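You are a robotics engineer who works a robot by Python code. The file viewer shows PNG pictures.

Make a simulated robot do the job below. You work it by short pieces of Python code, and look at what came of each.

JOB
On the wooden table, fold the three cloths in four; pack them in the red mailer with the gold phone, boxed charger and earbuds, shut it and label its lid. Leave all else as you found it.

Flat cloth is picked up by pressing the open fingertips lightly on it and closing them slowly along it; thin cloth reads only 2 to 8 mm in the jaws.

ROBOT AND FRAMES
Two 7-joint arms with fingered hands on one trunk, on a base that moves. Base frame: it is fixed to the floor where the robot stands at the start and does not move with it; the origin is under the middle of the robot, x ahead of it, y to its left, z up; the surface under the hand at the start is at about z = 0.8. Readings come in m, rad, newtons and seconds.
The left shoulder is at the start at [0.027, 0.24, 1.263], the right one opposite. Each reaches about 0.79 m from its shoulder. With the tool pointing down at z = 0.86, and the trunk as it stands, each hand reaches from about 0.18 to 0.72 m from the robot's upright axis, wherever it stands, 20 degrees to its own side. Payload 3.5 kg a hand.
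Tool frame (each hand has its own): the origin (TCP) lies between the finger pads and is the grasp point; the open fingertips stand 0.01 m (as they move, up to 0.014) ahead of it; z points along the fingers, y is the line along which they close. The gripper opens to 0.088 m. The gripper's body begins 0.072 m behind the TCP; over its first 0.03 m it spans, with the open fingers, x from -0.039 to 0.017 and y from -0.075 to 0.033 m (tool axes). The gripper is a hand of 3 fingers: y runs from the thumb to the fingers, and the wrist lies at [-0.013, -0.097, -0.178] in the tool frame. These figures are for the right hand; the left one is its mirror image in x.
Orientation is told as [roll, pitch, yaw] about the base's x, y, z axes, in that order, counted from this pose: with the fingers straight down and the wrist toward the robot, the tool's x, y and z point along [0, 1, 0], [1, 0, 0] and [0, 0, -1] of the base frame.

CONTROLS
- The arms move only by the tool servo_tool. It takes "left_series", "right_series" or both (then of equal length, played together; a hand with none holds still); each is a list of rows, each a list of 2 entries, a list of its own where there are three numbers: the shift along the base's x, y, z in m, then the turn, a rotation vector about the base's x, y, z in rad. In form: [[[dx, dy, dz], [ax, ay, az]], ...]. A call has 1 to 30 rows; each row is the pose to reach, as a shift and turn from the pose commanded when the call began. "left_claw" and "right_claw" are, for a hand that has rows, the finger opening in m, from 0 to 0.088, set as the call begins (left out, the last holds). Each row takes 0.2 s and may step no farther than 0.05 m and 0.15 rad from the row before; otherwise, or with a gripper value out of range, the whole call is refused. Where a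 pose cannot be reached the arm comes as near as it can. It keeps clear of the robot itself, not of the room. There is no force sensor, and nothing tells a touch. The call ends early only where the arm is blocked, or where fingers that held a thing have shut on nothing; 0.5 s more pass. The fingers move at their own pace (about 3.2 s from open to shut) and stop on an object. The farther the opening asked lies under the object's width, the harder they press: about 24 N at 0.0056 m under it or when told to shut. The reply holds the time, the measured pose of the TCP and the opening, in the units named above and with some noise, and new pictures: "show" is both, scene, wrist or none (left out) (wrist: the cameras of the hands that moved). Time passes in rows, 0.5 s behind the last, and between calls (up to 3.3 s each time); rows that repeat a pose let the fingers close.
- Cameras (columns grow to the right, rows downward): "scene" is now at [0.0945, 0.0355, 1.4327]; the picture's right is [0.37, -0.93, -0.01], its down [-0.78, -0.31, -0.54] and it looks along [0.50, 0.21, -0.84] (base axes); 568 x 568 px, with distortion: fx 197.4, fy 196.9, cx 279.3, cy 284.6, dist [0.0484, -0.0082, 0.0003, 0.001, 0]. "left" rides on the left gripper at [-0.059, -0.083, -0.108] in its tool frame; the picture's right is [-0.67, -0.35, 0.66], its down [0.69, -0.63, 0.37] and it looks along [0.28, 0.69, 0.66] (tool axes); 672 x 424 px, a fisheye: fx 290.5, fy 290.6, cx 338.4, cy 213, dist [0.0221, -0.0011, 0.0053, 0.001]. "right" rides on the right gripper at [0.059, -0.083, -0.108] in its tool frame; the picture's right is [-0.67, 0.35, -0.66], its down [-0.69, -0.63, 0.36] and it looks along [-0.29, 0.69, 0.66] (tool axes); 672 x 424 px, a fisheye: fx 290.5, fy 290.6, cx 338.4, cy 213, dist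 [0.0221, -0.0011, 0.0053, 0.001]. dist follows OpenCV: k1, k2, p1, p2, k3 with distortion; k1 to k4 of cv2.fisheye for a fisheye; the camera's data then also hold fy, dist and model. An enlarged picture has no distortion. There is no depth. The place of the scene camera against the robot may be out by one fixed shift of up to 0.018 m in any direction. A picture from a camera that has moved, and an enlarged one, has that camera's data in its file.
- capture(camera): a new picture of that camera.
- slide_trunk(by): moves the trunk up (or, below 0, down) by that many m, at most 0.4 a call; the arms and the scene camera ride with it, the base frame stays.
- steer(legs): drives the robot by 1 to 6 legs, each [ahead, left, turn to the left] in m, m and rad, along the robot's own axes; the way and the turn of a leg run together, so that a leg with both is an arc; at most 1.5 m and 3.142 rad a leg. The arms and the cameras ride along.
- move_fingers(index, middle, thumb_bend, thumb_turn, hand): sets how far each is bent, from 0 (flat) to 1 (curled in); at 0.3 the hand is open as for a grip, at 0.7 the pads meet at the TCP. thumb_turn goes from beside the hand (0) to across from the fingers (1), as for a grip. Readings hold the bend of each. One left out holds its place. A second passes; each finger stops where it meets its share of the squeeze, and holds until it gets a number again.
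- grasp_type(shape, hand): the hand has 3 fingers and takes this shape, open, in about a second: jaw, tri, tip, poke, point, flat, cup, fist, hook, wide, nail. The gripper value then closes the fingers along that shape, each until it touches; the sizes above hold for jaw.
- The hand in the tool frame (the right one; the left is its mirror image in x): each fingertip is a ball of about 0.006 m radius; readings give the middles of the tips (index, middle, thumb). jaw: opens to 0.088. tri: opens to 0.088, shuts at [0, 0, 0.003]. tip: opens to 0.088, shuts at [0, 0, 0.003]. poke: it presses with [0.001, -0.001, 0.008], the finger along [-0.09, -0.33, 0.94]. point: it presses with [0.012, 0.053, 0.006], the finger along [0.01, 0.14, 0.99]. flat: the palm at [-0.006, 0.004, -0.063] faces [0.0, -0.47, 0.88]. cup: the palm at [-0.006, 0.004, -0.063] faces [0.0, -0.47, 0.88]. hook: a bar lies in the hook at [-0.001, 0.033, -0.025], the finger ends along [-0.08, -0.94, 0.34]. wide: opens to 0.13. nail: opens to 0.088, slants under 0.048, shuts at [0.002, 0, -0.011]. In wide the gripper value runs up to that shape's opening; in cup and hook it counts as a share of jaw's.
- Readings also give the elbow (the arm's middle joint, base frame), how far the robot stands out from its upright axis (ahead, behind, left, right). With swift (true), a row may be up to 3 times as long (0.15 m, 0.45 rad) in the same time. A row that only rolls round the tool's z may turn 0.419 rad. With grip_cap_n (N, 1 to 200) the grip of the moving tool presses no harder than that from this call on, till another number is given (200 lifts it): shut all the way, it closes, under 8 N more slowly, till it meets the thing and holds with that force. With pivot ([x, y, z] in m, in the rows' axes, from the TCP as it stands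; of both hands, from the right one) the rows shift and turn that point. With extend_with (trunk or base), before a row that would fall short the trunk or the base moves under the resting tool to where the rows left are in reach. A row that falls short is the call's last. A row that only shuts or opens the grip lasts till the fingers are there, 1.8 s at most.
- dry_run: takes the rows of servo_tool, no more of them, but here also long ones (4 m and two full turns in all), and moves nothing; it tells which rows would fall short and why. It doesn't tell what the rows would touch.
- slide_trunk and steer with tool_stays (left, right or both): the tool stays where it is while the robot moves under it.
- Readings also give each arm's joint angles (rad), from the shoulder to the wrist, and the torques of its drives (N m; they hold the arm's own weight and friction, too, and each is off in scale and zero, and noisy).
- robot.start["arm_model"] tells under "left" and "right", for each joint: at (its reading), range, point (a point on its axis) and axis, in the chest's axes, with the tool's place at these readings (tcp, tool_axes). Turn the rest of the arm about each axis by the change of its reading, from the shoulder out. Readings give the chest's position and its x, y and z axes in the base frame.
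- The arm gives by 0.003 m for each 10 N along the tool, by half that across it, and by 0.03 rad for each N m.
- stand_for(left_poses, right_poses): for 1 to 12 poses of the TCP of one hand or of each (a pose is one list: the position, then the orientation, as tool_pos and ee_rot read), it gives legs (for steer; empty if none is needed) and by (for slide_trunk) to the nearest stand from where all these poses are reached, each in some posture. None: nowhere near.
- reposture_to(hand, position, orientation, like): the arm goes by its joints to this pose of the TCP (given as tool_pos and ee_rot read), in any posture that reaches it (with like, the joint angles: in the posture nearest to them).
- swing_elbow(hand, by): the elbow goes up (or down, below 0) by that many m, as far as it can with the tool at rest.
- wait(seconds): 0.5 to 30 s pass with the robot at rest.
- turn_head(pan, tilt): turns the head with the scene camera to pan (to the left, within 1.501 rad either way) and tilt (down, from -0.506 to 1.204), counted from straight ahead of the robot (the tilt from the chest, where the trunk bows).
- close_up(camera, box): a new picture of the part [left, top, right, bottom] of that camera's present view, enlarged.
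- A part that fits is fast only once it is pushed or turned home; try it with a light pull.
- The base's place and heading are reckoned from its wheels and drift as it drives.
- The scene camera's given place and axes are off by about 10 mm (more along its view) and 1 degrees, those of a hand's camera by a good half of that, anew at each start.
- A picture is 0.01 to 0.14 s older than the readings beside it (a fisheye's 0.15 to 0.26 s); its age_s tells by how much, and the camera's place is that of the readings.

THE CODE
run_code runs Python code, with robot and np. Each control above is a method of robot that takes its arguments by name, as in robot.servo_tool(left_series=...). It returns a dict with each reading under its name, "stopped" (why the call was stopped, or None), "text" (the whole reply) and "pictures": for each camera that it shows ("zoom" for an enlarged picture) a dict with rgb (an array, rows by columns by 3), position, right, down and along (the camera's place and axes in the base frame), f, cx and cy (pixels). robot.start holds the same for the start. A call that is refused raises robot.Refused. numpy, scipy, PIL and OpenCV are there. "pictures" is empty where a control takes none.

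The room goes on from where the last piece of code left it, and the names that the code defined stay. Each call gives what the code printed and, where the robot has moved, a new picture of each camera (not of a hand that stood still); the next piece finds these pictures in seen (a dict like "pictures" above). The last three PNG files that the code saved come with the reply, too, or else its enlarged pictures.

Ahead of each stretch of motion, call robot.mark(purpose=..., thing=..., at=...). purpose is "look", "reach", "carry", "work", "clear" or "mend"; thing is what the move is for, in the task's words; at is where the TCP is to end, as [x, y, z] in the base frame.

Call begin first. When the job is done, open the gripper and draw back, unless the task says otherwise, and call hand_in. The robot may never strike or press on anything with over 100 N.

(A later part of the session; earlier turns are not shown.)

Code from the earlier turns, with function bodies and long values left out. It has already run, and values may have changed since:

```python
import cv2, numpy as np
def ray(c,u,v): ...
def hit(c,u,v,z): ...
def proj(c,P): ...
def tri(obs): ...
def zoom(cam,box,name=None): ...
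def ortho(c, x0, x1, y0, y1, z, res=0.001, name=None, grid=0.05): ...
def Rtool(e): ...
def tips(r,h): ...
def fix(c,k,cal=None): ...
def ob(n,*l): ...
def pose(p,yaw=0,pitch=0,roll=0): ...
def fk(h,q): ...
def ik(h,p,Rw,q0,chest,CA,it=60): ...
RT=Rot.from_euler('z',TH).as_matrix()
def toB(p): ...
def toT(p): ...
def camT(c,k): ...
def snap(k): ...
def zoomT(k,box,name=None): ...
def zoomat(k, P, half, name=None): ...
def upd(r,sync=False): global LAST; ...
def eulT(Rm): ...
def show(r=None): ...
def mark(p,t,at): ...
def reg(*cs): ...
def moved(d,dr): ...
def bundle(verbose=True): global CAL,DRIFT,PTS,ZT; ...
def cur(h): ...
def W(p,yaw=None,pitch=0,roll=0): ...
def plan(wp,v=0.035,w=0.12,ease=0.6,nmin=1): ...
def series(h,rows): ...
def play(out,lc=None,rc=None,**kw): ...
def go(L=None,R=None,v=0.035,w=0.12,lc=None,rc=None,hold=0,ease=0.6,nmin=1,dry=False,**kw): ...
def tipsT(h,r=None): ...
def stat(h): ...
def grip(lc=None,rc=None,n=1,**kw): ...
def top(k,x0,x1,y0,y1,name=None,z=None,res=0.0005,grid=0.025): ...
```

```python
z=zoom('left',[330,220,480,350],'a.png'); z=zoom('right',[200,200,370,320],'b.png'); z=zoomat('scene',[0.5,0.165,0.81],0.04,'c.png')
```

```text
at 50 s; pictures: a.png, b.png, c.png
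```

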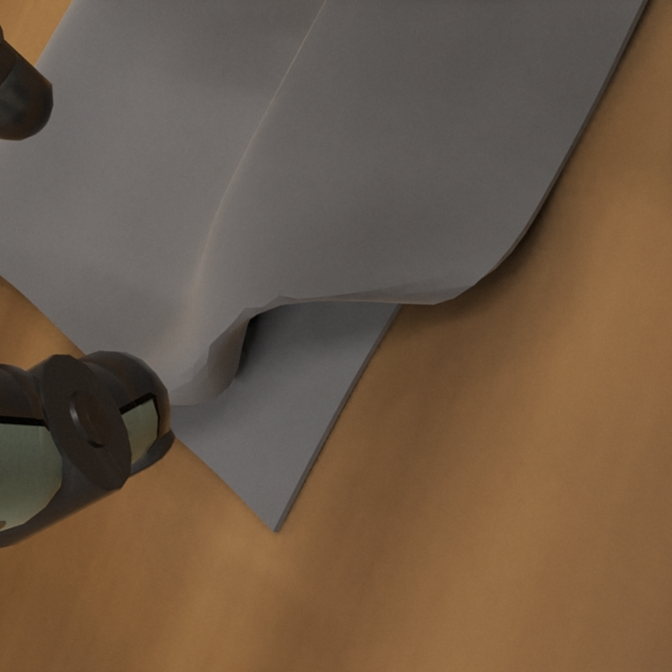

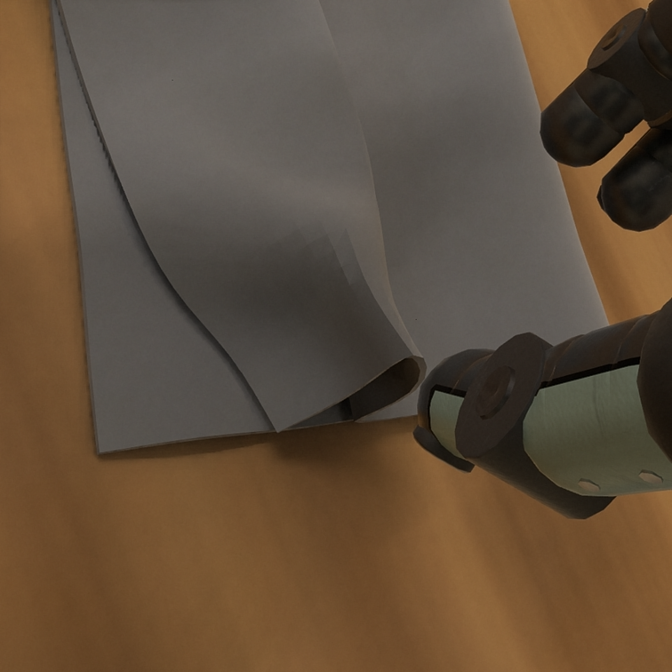

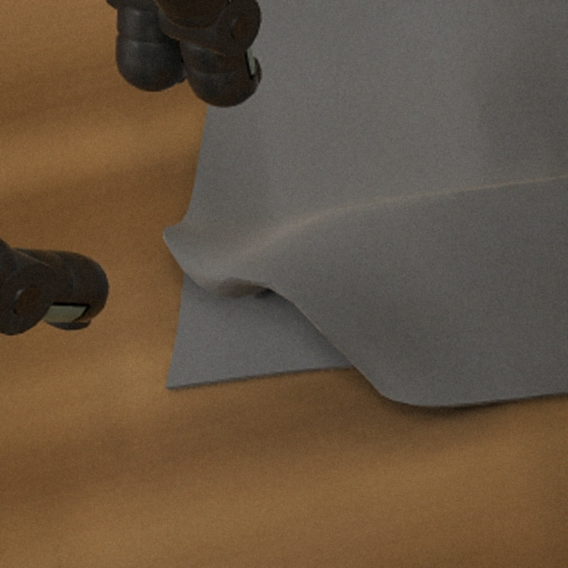

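```python
mark('mend','grey cloth',[0.4965,-0.038,0.809])
go(R=[W([0.49,-0.04,0.85],0.0,pitch=0.0),W([0.4965,-0.038,0.83],-0.2,pitch=0.012),W([0.4965,-0.038,0.809],-0.2,pitch=0.012)],v=0.012,rc=0.046); stat('right')
z=zoom('right',[230,160,420,350],'a.png')
go(R=[W([0.483,-0.0353,0.809],-0.2,pitch=0.012)],rc=0.074,nmin=5,ease=0); stat('right')
z=zoom('right',[200,150,420,380],'b.png'); top('left',0.40,0.66,-0.12,0.24,'c.png')
```

```text
z cmd 0.8090 meas 0.8118 w 0.0442 tips [[0.0046, 0.0281, 0.0022], [-0.009, 0.027, 0.0026], [0.0, -0.0286, 0.002]] tau [5.84, 0.56, 2.23, 1.49, 0.18, 0.09, -0.12] eul [-0.002  0.007 -0.197]
z cmd 0.8090 meas 0.8123 w 0.07 tips [[0.0047, 0.0372, 0.0052], [-0.0092, 0.0418, 0.0031], [0.0003, -0.0287, 0.0038]] tau [4.66, -0.88, 1.58, 1.7, 0.75, 0.0, -0.19] eul [-0.002  0.    -0.197]
at 55 s; pictures: scene, right, a.png, b.png, c.png
```

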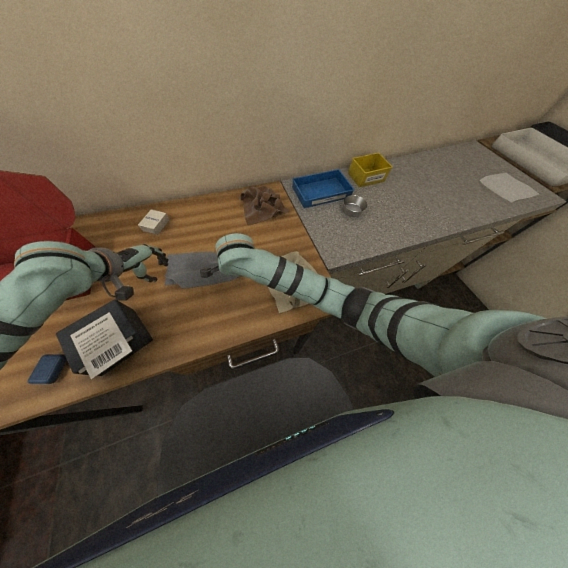

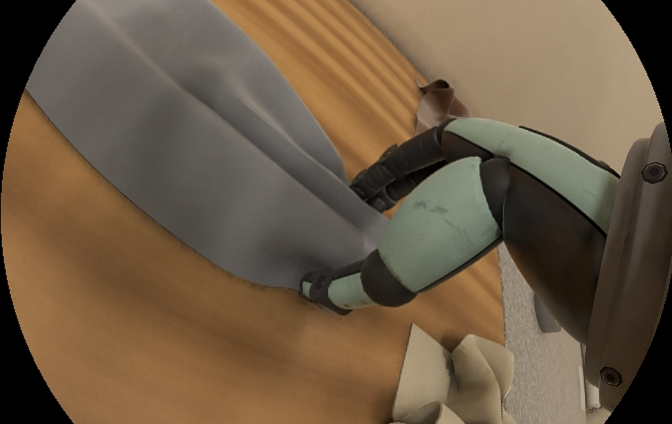

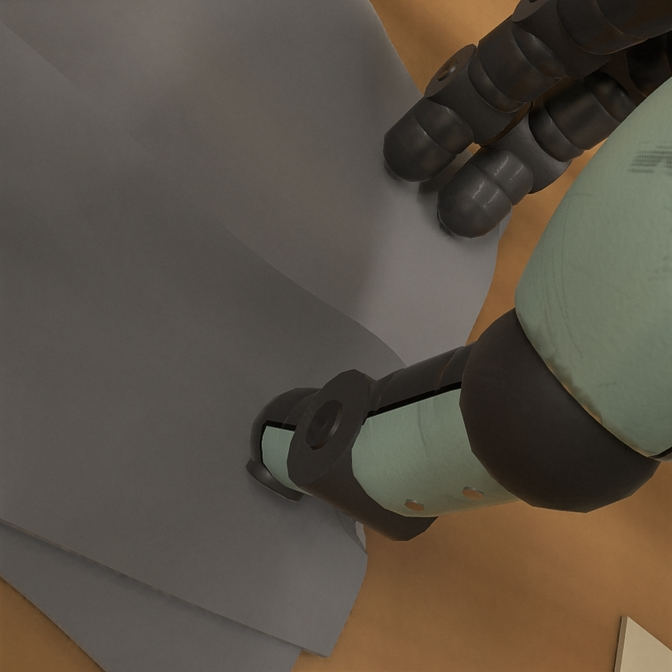

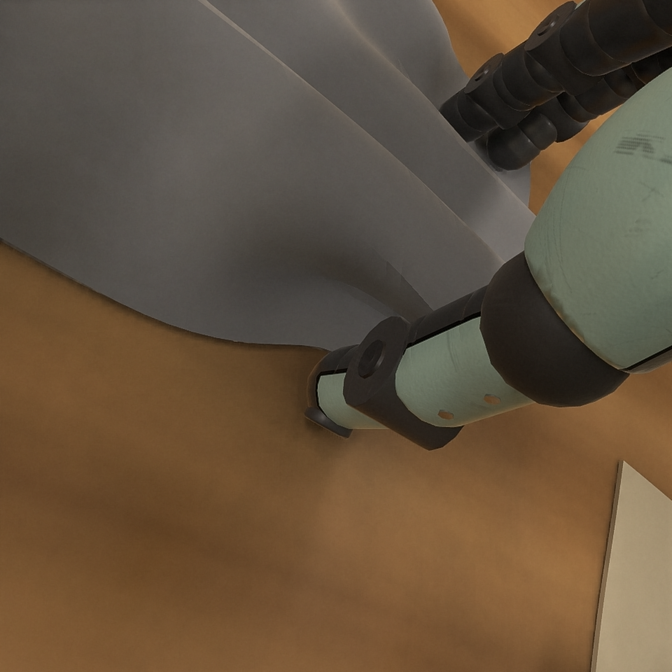

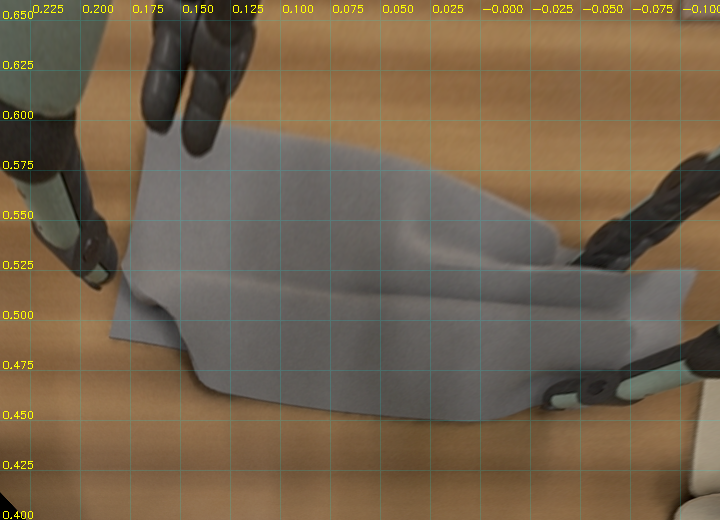

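```python
z=zoomat('left',[0.49,-0.035,0.81],0.05,'a.png')
go(R=[W([0.483,-0.0353,0.835],-0.2),W([0.455,-0.06,0.885],0.3)],v=0.02); stat('right')
top('scene',0.40,0.66,-0.12,0.24,'b.png'); z=zoomat('right',[0.49,-0.02,0.81],0.06,'c.png')
```

```text
z cmd 0.8850 meas 0.8856 w 0.0744 tips [[0.0046, 0.0432, 0.0035], [-0.0083, 0.0418, 0.0044], [-0.0005, -0.0444, 0.003]] tau [7.1, 1.86, 4.35, 2.82, -0.19, 0.21, -0.11] eul [0.002 0.    0.296]
at 57 s; pictures: scene, right, a.png, b.png, c.png
```

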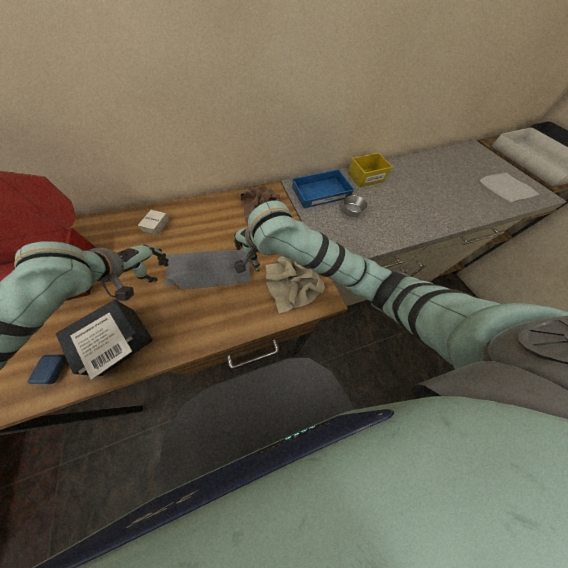

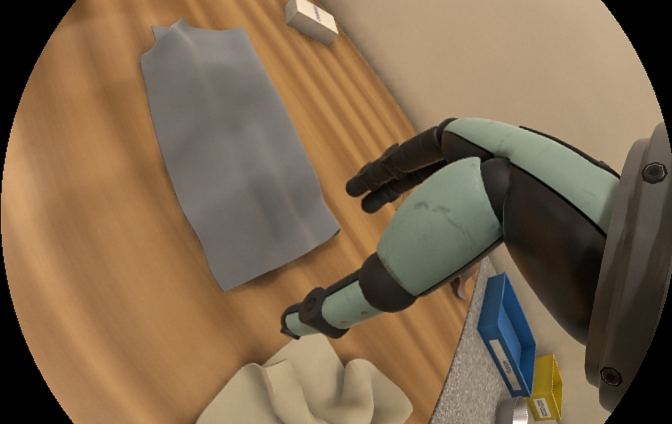

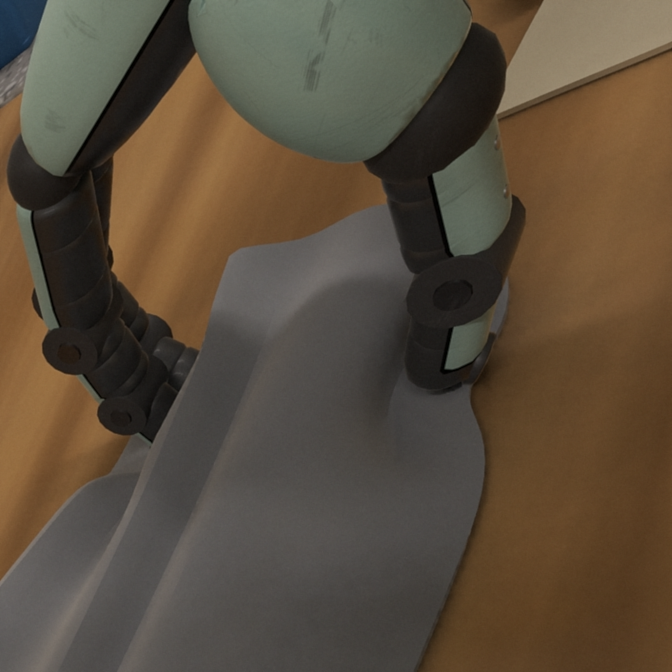

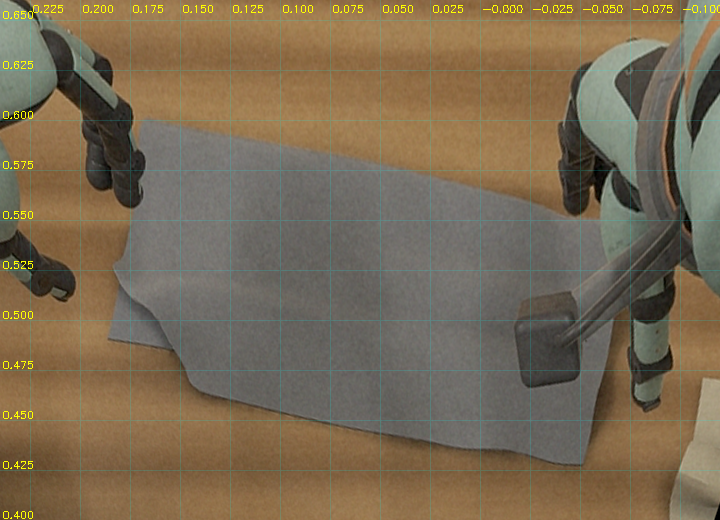

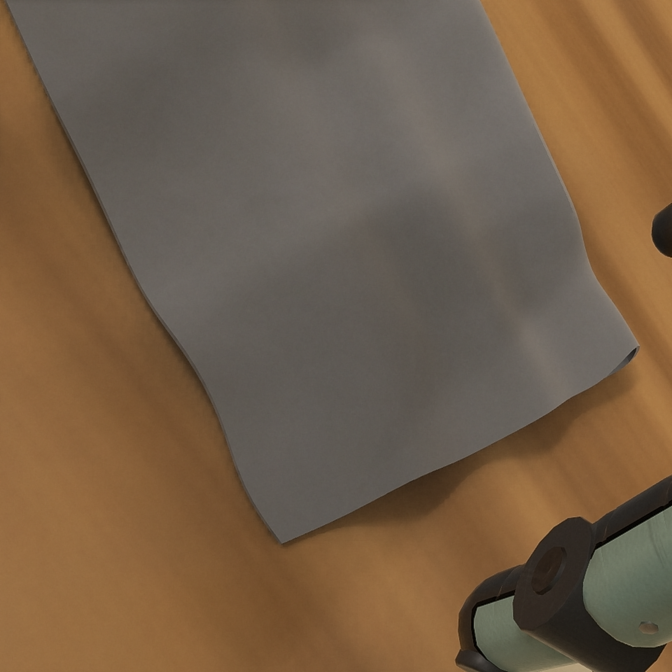

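```python
mark('mend','grey cloth',[0.513,0.169,0.817])
go([W([0.511,0.170,0.84],-0.3),W([0.513,0.169,0.817],-0.25)],v=0.012)
z=zoom('left',[280,190,420,360],'a.png')
grip(lc=0.0,n=1,grip_cap_n=12); stat('left')
z=zoom('left',[300,220,440,360],'b.png')
go([W([0.52,0.168,0.862],-0.25)],v=0.012); stat('left')
z=zoom('left',[300,200,480,380],'c.png')
```

```text
z cmd 0.8170 meas 0.8177 w 0.0 tips [[-0.0045, 0.0025, 0.0031], [0.0088, -0.0028, 0.0029], [0.0009, -0.0051, 0.0037]] tau [9.59, 4.79, 3.93, 3.61, -0.07, 0.08, -0.1] eul [-0.005  0.    -0.251]
z cmd 0.8620 meas 0.8626 w 0.0 tips [[-0.0064, 0.0028, 0.0028], [0.0078, -0.0037, 0.0025], [-0.0005, -0.0051, 0.0033]] tau [9.67, 5.53, 4.41, 3.47, -0.05, 0.16, -0.11] eul [-0.003  0.    -0.251]
at 63 s; pictures: scene, left, a.png, b.png, c.png
```

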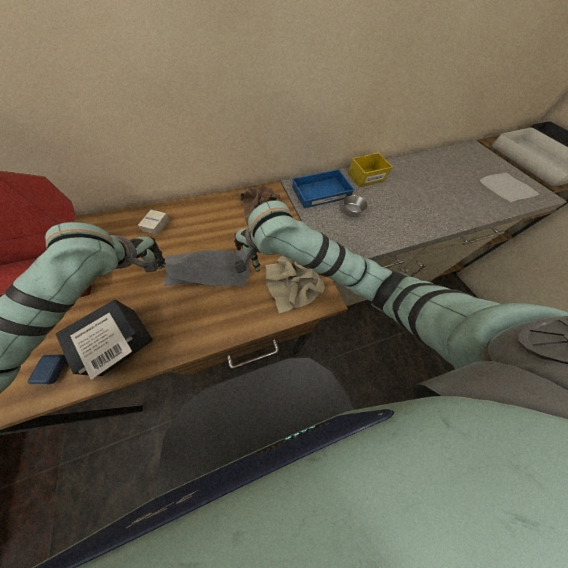

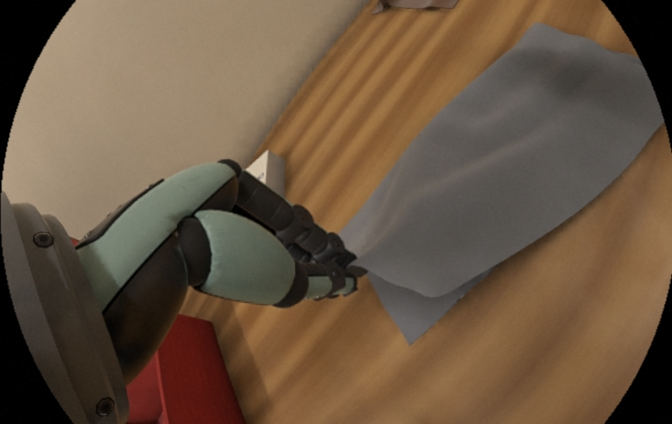

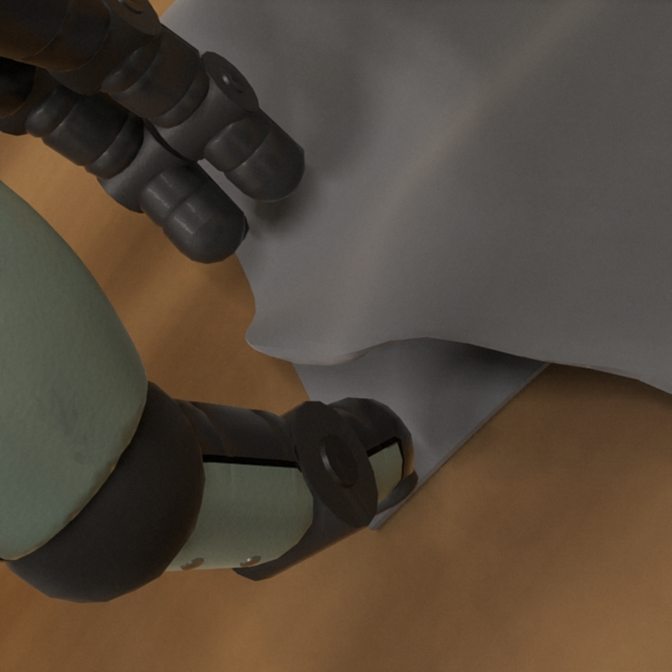

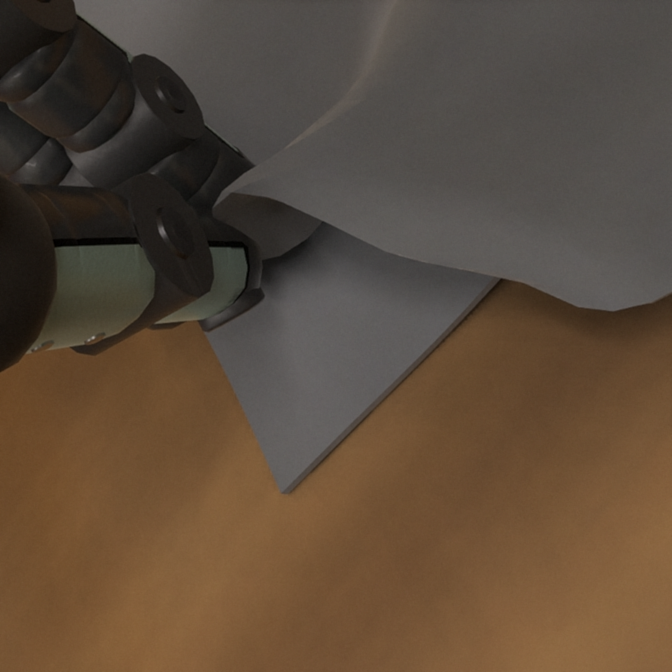

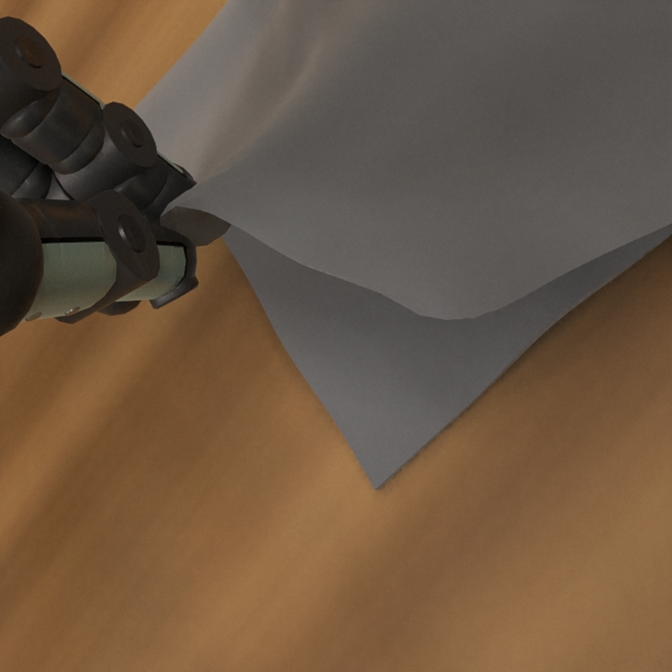

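```python
z=zoomat('right',[0.50,0.16,0.84],0.05,'a.png'); z=zoomat('scene',[0.50,0.16,0.84],0.05,'b.png'); z=zoom('left',[335,240,445,320],'c.png')
```

```text
at 63 s; pictures: a.png, b.png, c.png
```

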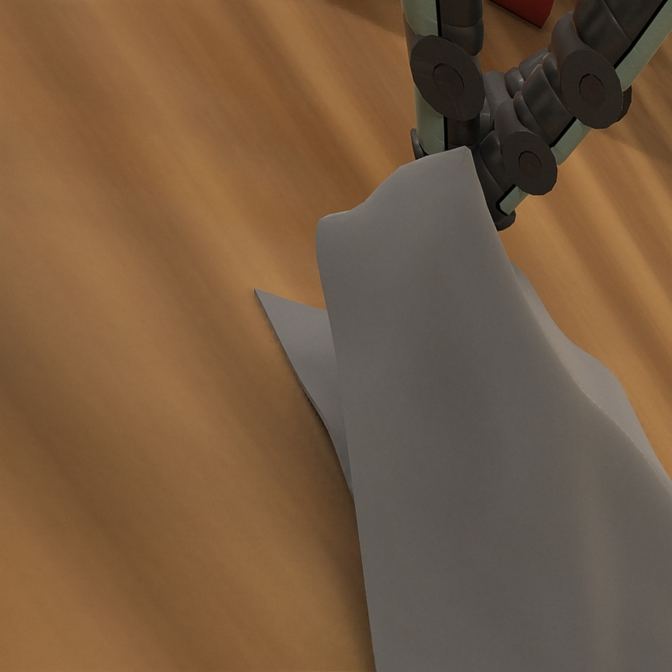

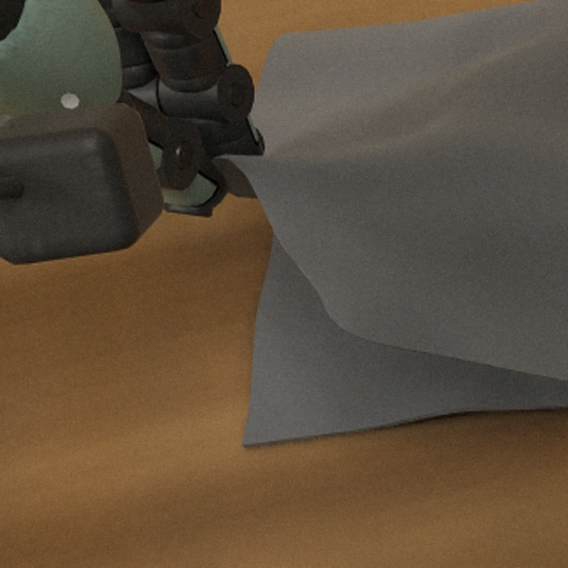

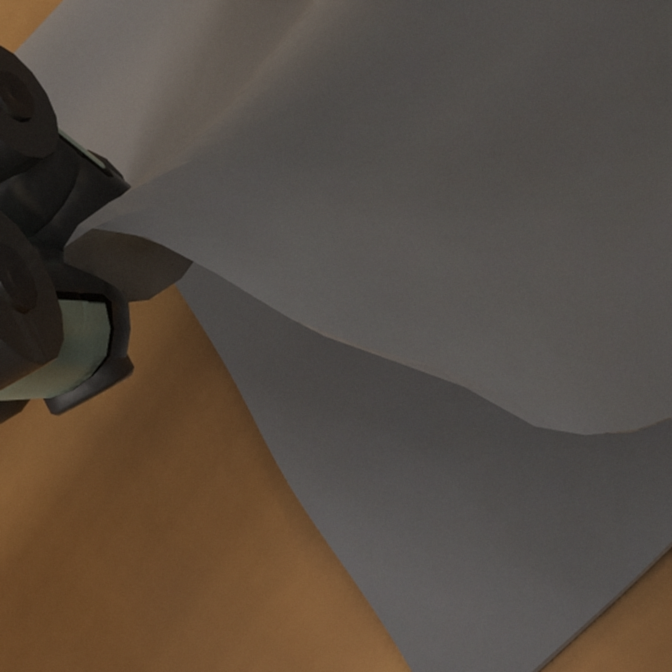

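```python
mark('clear','grey cloth',[0.52,0.175,0.875])
go([W([0.522,0.178,0.875],-0.3)],lc=0.04,nmin=4); stat('left')
z=zoom('left',[300,200,480,380],'c.png'); top('scene',0.40,0.66,-0.12,0.24,'b.png')
```

```text
z cmd 0.8750 meas 0.8757 w 0.0402 tips [[-0.005, 0.0263, 0.0024], [0.0089, 0.026, 0.0029], [-0.0002, -0.0269, 0.0022]] tau [10.27, 5.45, 4.29, 3.03, -0.08, 0.08, -0.06] eul [-0.005 -0.004 -0.299]
at 64 s; pictures: scene, left, c.png, b.png
```

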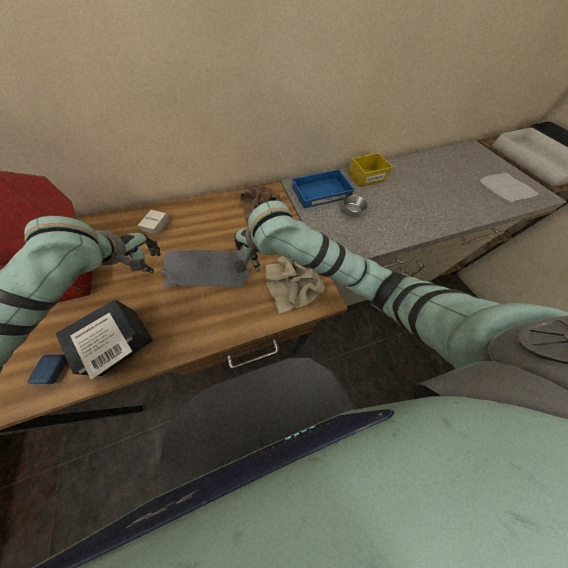

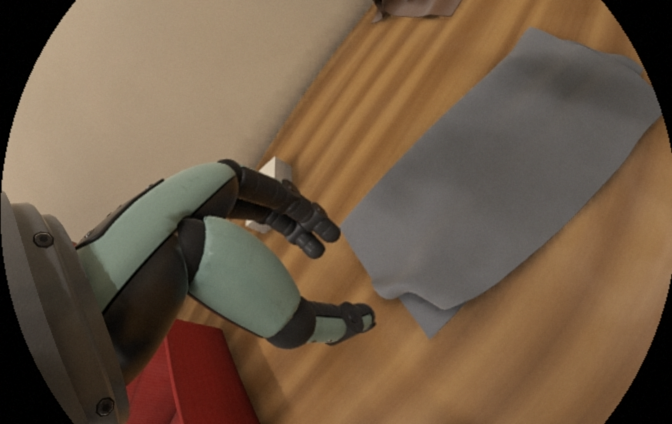

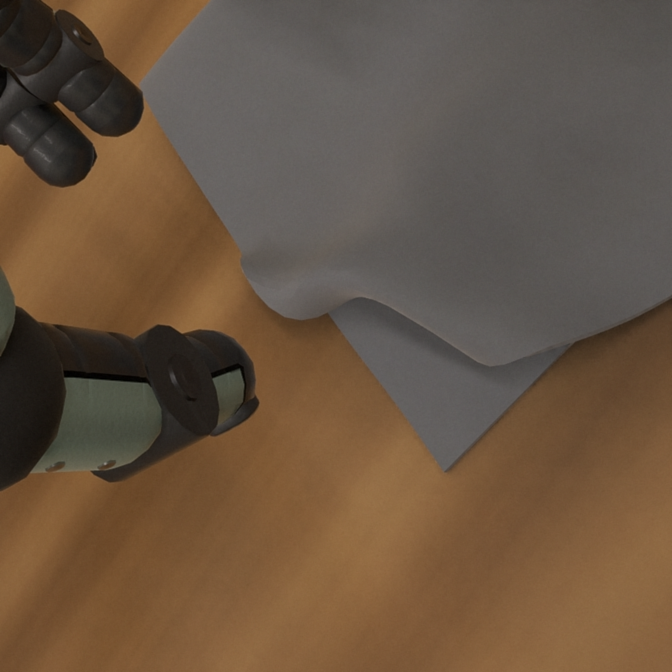

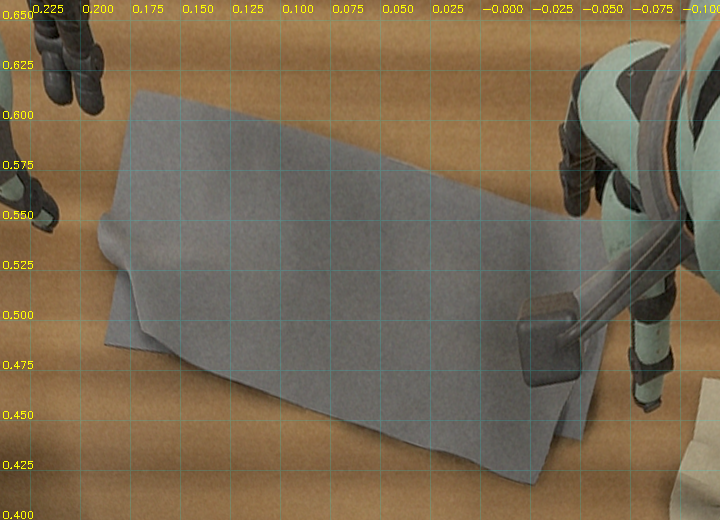

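```python
top('left',0.46,0.62,0.10,0.24,'a.png',res=0.00025); top('scene',0.46,0.62,0.10,0.24,'b.png',res=0.00025); top('right',0.38,0.58,-0.1,0.08,'c.png',res=0.0003)
for k in ('left','right','scene'): print(k,snap(k)['position'])
```

```text
left [0.4266 0.1413 0.9824]
right [ 0.359  -0.0394  0.9821]
scene [ 0.1316 -0.0239  1.3211]
at 64 s; pictures: a.png, b.png, c.png
```

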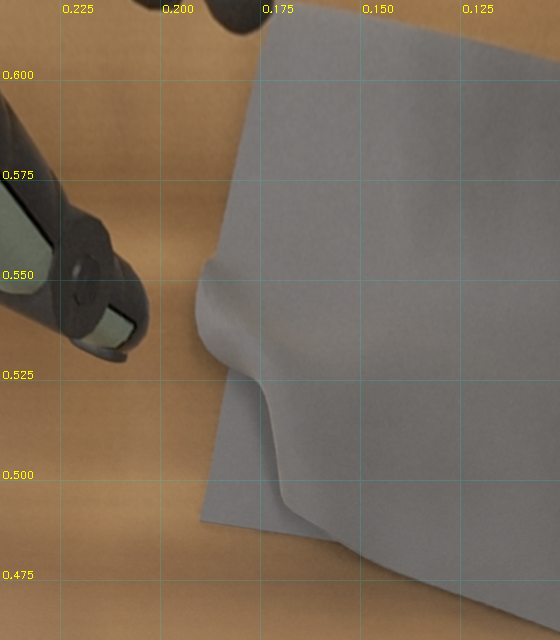

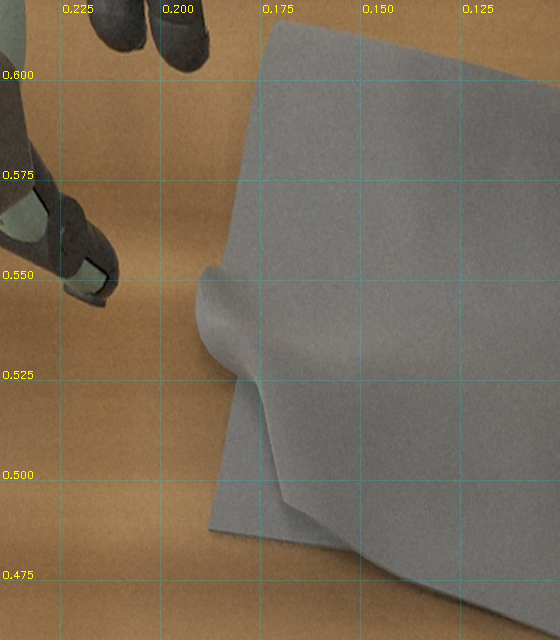

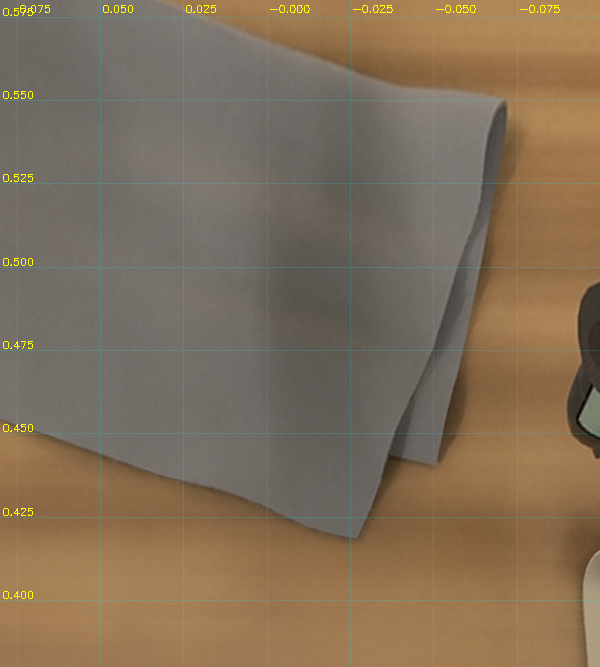

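```python
def gap(h):
    t=np.array(LAST[h+'_fingertips']); return round((t[0,1]+t[1,1])/2-t[2,1],4)
mark('mend','grey cloth',[0.436,-0.001,0.8075])
Lw=[W([0.531,0.177,0.845],-0.27),W([0.536,0.176,0.826],-0.25),W([0.536,0.176,0.8155],-0.25)]
Rw=[W([0.44,-0.02,0.855],0.8),W([0.4355,-0.001,0.826],1.2,pitch=0.012),W([0.4355,-0.001,0.8075],1.2,pitch=0.012)]
t=go(Lw,Rw,v=[0.025,0.02,0.01],dry=True)
if 'every row' in t:
    go(Lw,Rw,v=[0.025,0.02,0.01],rc=0.03); stat('left'); stat('right')
    z=zoom('right',[250,150,400,330],'a.png'); z=zoom('left',[280,190,420,360],'b.png')
```

```text
13 rows: every row is in reach
left fingertips at the last pose, as now bent (base frame): [[0.616, -0.099, 0.813], [0.619, -0.085, 0.813], [0.565, -0.086, 0.814]]
right fingertips at the last pose, as now bent (base frame): [[0.516, -0.234, 0.803], [0.53, -0.238, 0.803], [0.497, -0.319, 0.805]]
z cmd 0.8155 meas 0.8161 w 0.0402 tips [[-0.005, 0.0263, 0.0024], [0.0089, 0.026, 0.0029], [-0.0002, -0.0269, 0.0022]] tau [10.65, 4.48, 4.04, 3.34, -0.07, 0.12, -0.1] eul [-0.002 -0.004 -0.25 ]
z cmd 0.8075 meas 0.8116 w 0.0294 tips [[0.0048, 0.0209, 0.0042], [-0.0093, 0.0191, 0.0029], [-0.0001, -0.0219, 0.0031]] tau [4.9, 3.23, 1.77, 1.08, 0.06, -0.38, -0.19] eul [0.002 0.005 1.195]
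at 67 s; pictures: scene, right, left, a.png, b.png
```

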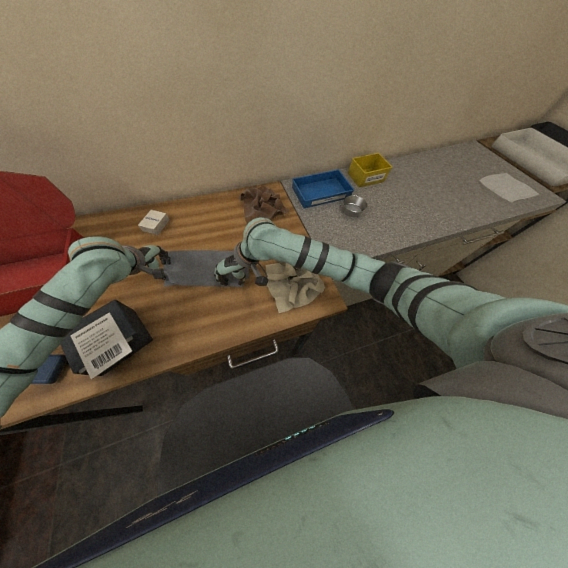

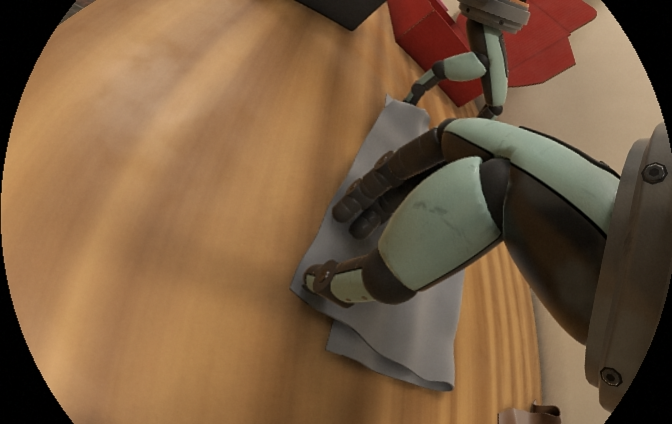

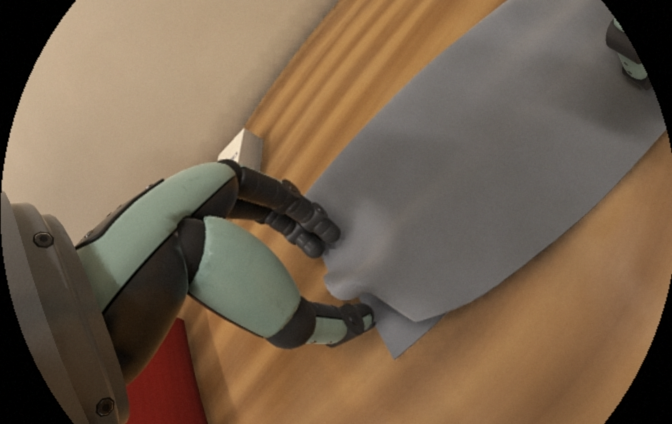

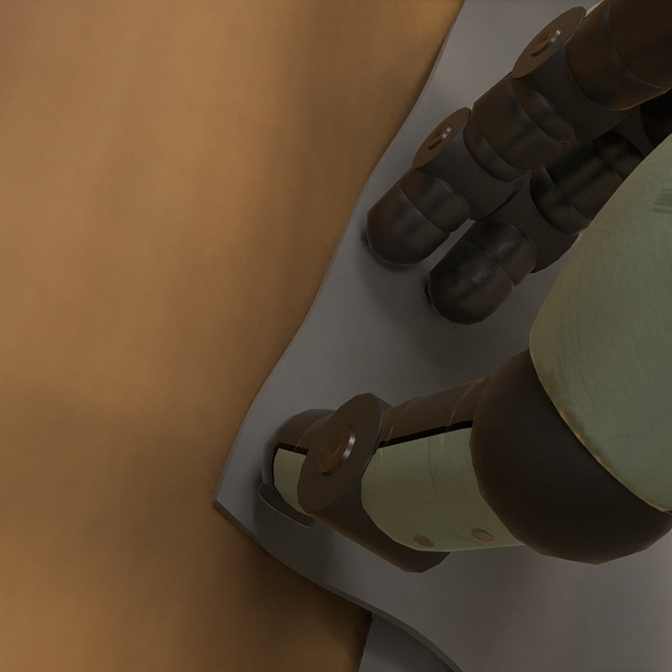

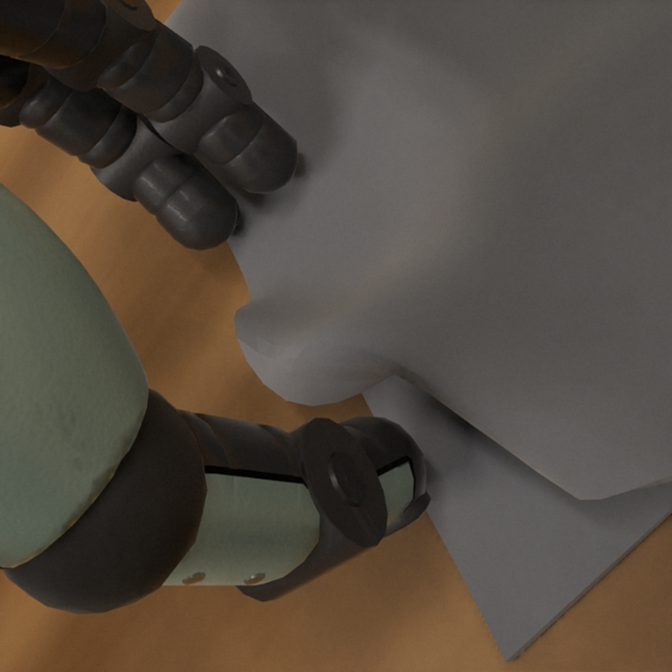

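```python
grip(lc=0.0,rc=0.0,n=2,grip_cap_n=12); print(gap('left'),gap('right'))
go([W([0.531,0.176,0.842],-0.25)],[W([0.437,-0.003,0.84],1.2)],v=0.012); print(gap('left'),gap('right'))
z=zoom('right',[260,170,470,400],'a.png'); z=zoom('left',[300,200,460,380],'b.png'); top('scene',0.38,0.66,-0.12,0.24,'c.png')
```

```text
0.0082 0.0112
0.0067 0.01
at 71 s; pictures: scene, right, left, a.png, b.png, c.png
```

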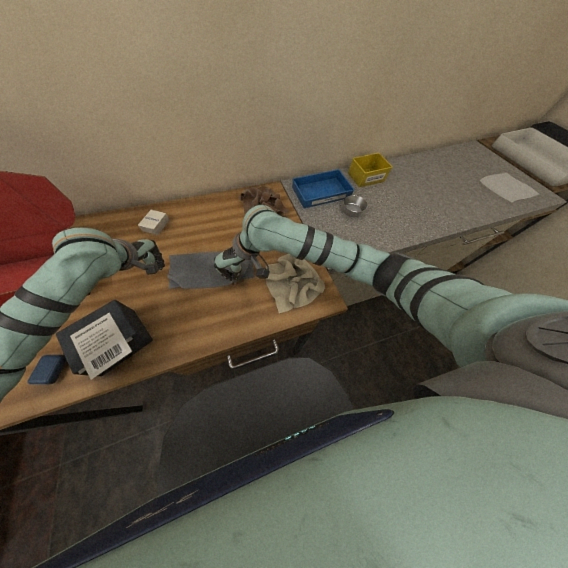

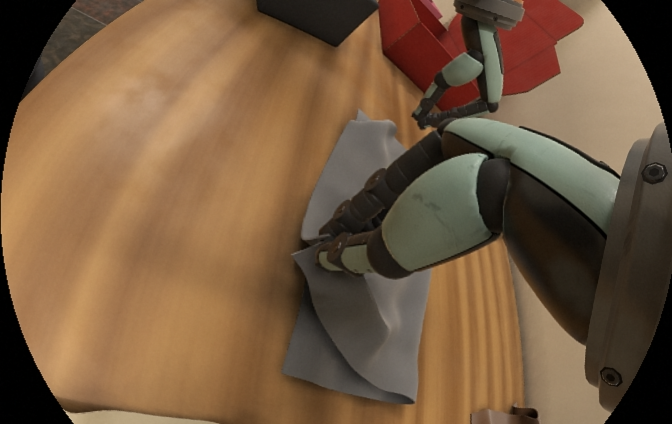

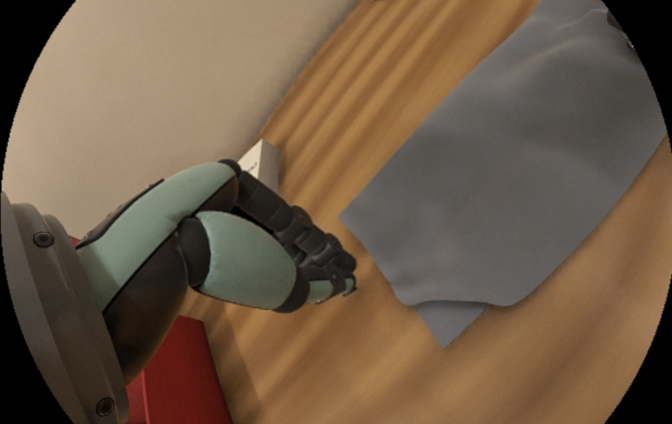

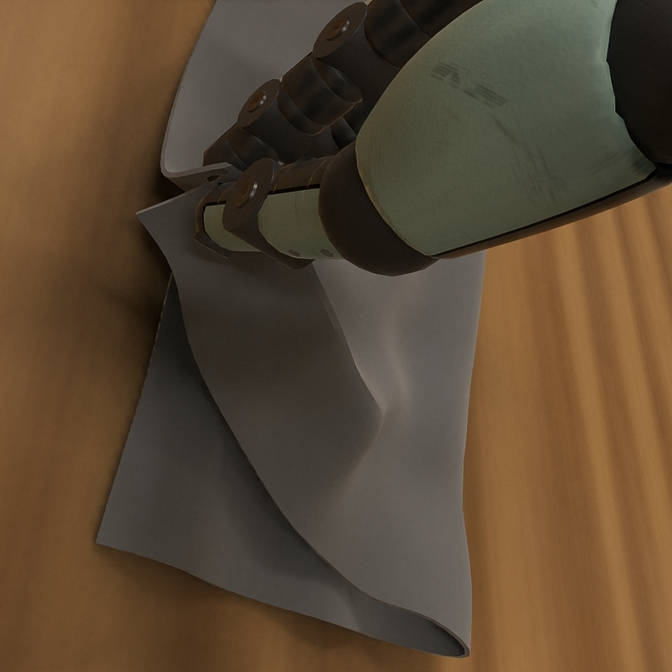

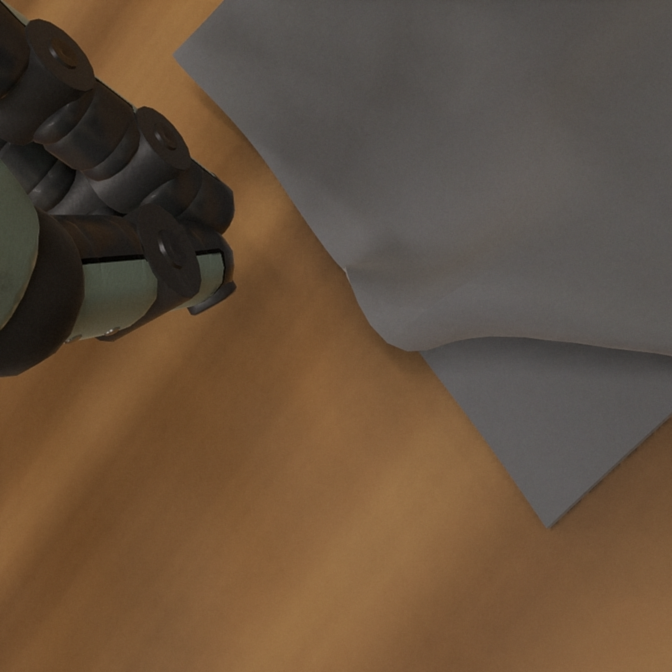

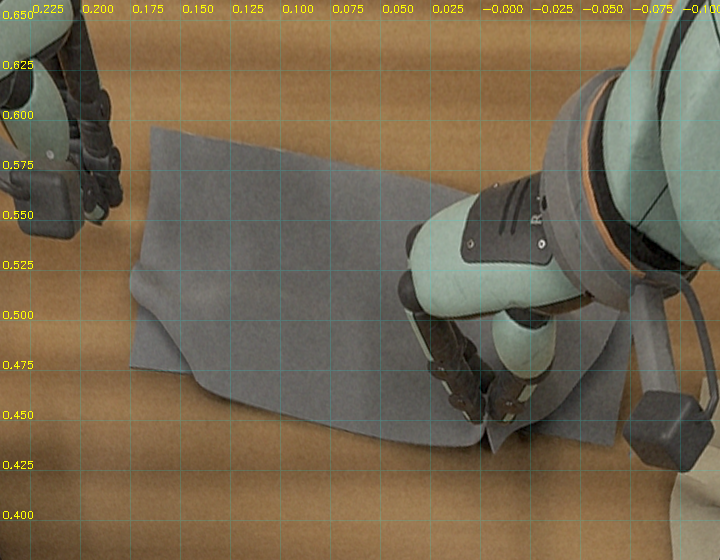

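```python
mark('mend','grey cloth',[0.486,0.167,0.808])
Lw=[W([0.495,0.171,0.838],-0.05,pitch=-0.2),W([0.487,0.167,0.822],0.05,pitch=-0.25),W([0.487,0.167,0.8085],0.05,pitch=-0.25)]
go(Lw,v=[0.02,0.015,0.01]); stat('left'); z=zoom('left',[300,200,460,380],'a.png')
Lw=[W([0.475,0.166,0.8085],0.05,pitch=-0.25),W([0.45,0.165,0.8085],0.05,pitch=-0.25),W([0.432,0.165,0.8085],0.05,pitch=-0.25),W([0.428,0.165,0.8085],0.05,pitch=-0.25)]
Rw=[W([0.455,-0.01,0.885],1.2),W([0.51,-0.028,0.91],1.2),W([0.575,-0.045,0.885],1.2),W([0.618,-0.055,0.84],1.2)]
t=go(Lw,Rw,v=0.02,dry=True)
```

```text
z cmd 0.8085 meas 0.8112 w 0.0 tips [[-0.0065, -0.0003, 0.0028], [0.0079, -0.002, 0.0028], [0.0002, -0.0032, 0.0013]] tau [5.73, 3.34, 1.46, 2.59, 0.33, -0.05, -0.14] eul [-0.004 -0.257  0.052]
15 rows: every row is in reach
left fingertips at the last pose, as now bent (base frame): [[0.487, -0.118, 0.806], [0.483, -0.104, 0.806], [0.484, -0.111, 0.807]]
right fingertips at the last pose, as now bent (base frame): [[0.692, -0.308, 0.836], [0.707, -0.311, 0.837], [0.694, -0.319, 0.837]]
at 73 s; pictures: scene, left, a.png
```

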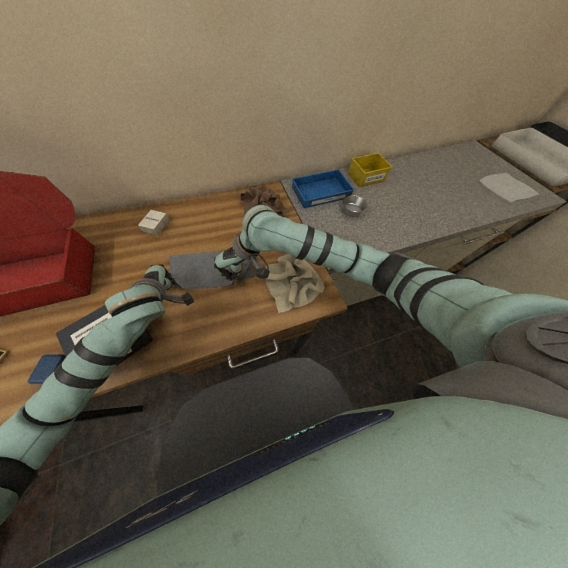

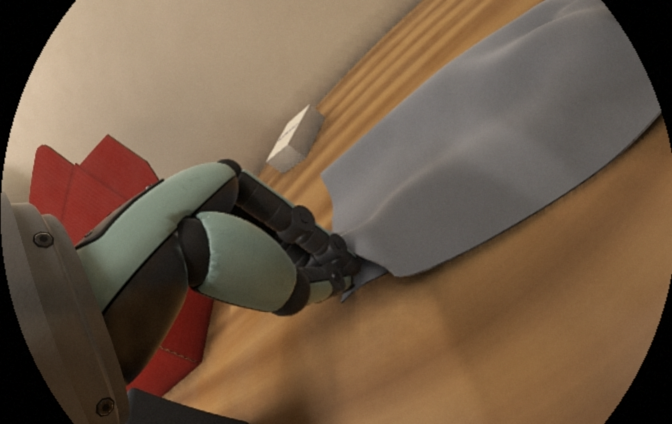

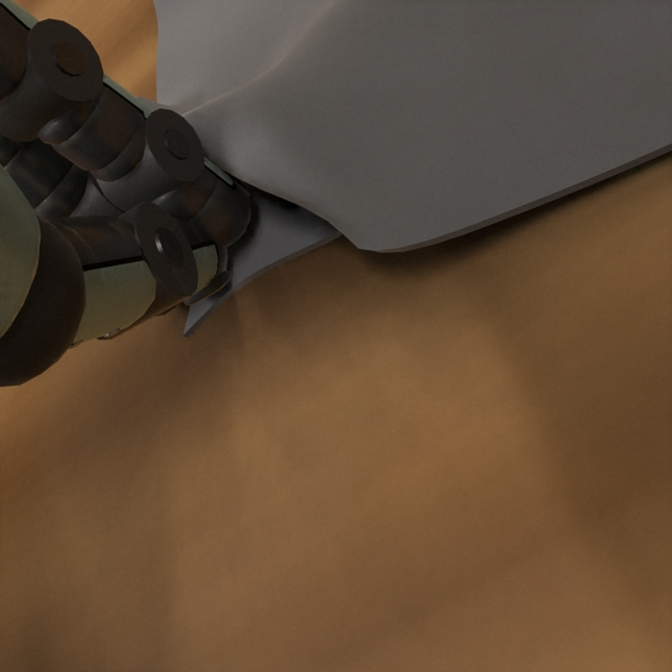

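```python
def armT(h,q=None,r=None):
    r=r or LAST; q=r[h+'_joint angles'] if q is None else q
    t,Rm,pts,axs=fk(h,q); CA=np.array(r['chest axes']); ch=np.array(r['chest position'])
    return toT(pts@CA+ch)
def ikT(h,w6,q0=None):
    w6=np.array(w6,float); return ik(h,toB(w6[:3]),RT@Rtool(w6[3:]),LAST[h+'_joint angles'] if q0 is None else q0,np.array(LAST['chest position']),np.array(LAST['chest axes']),100)
print(armT('left')[[3,5]]); q,e=ikT('left',Lw[-1]); print(e,armT('left',q)[[3,5]])
mark('mend','grey cloth',[0.618,-0.055,0.84])
go(Lw,Rw,v=0.02); show(); print(gap('right'))
top('scene',0.38,0.72,-0.14,0.24,'a.png')
```

```text
[[0.1528 0.3806 0.92  ]
 [0.3449 0.1707 0.9602]]
0.00023304076251192971 [[0.1099 0.3901 0.9109]
 [0.2898 0.1708 0.9571]]
t 76.2 stopped None chest [0.0014 0.0092 1.1717]
left T [0.4273 0.1636 0.8112] cmd [0.428  0.165  0.8085] eul [-0.004 -0.257  0.052] w 0.0 elbow [0.109 0.389 0.908] 
   q [0.241, 0.562, -0.675, 2.159, 0.244, -1.573, 1.456] tau [2.54, 3.47, 0.45, 2.31, 0.62, -0.09, -0.14]
right T [ 0.6179 -0.0564  0.8405] cmd [ 0.618 -0.055  0.84 ] eul [0.003 0.003 1.197] w 0.0 elbow [ 0.325 -0.253  1.041] 
   q [1.129, 0.326, -0.592, 0.789, 1.634, -1.326, -0.497] tau [10.61, 4.46, 3.45, 2.97, 0.13, 0.32, -0.05]
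0.0102
at 76 s; pictures: scene, right, left, a.png
```

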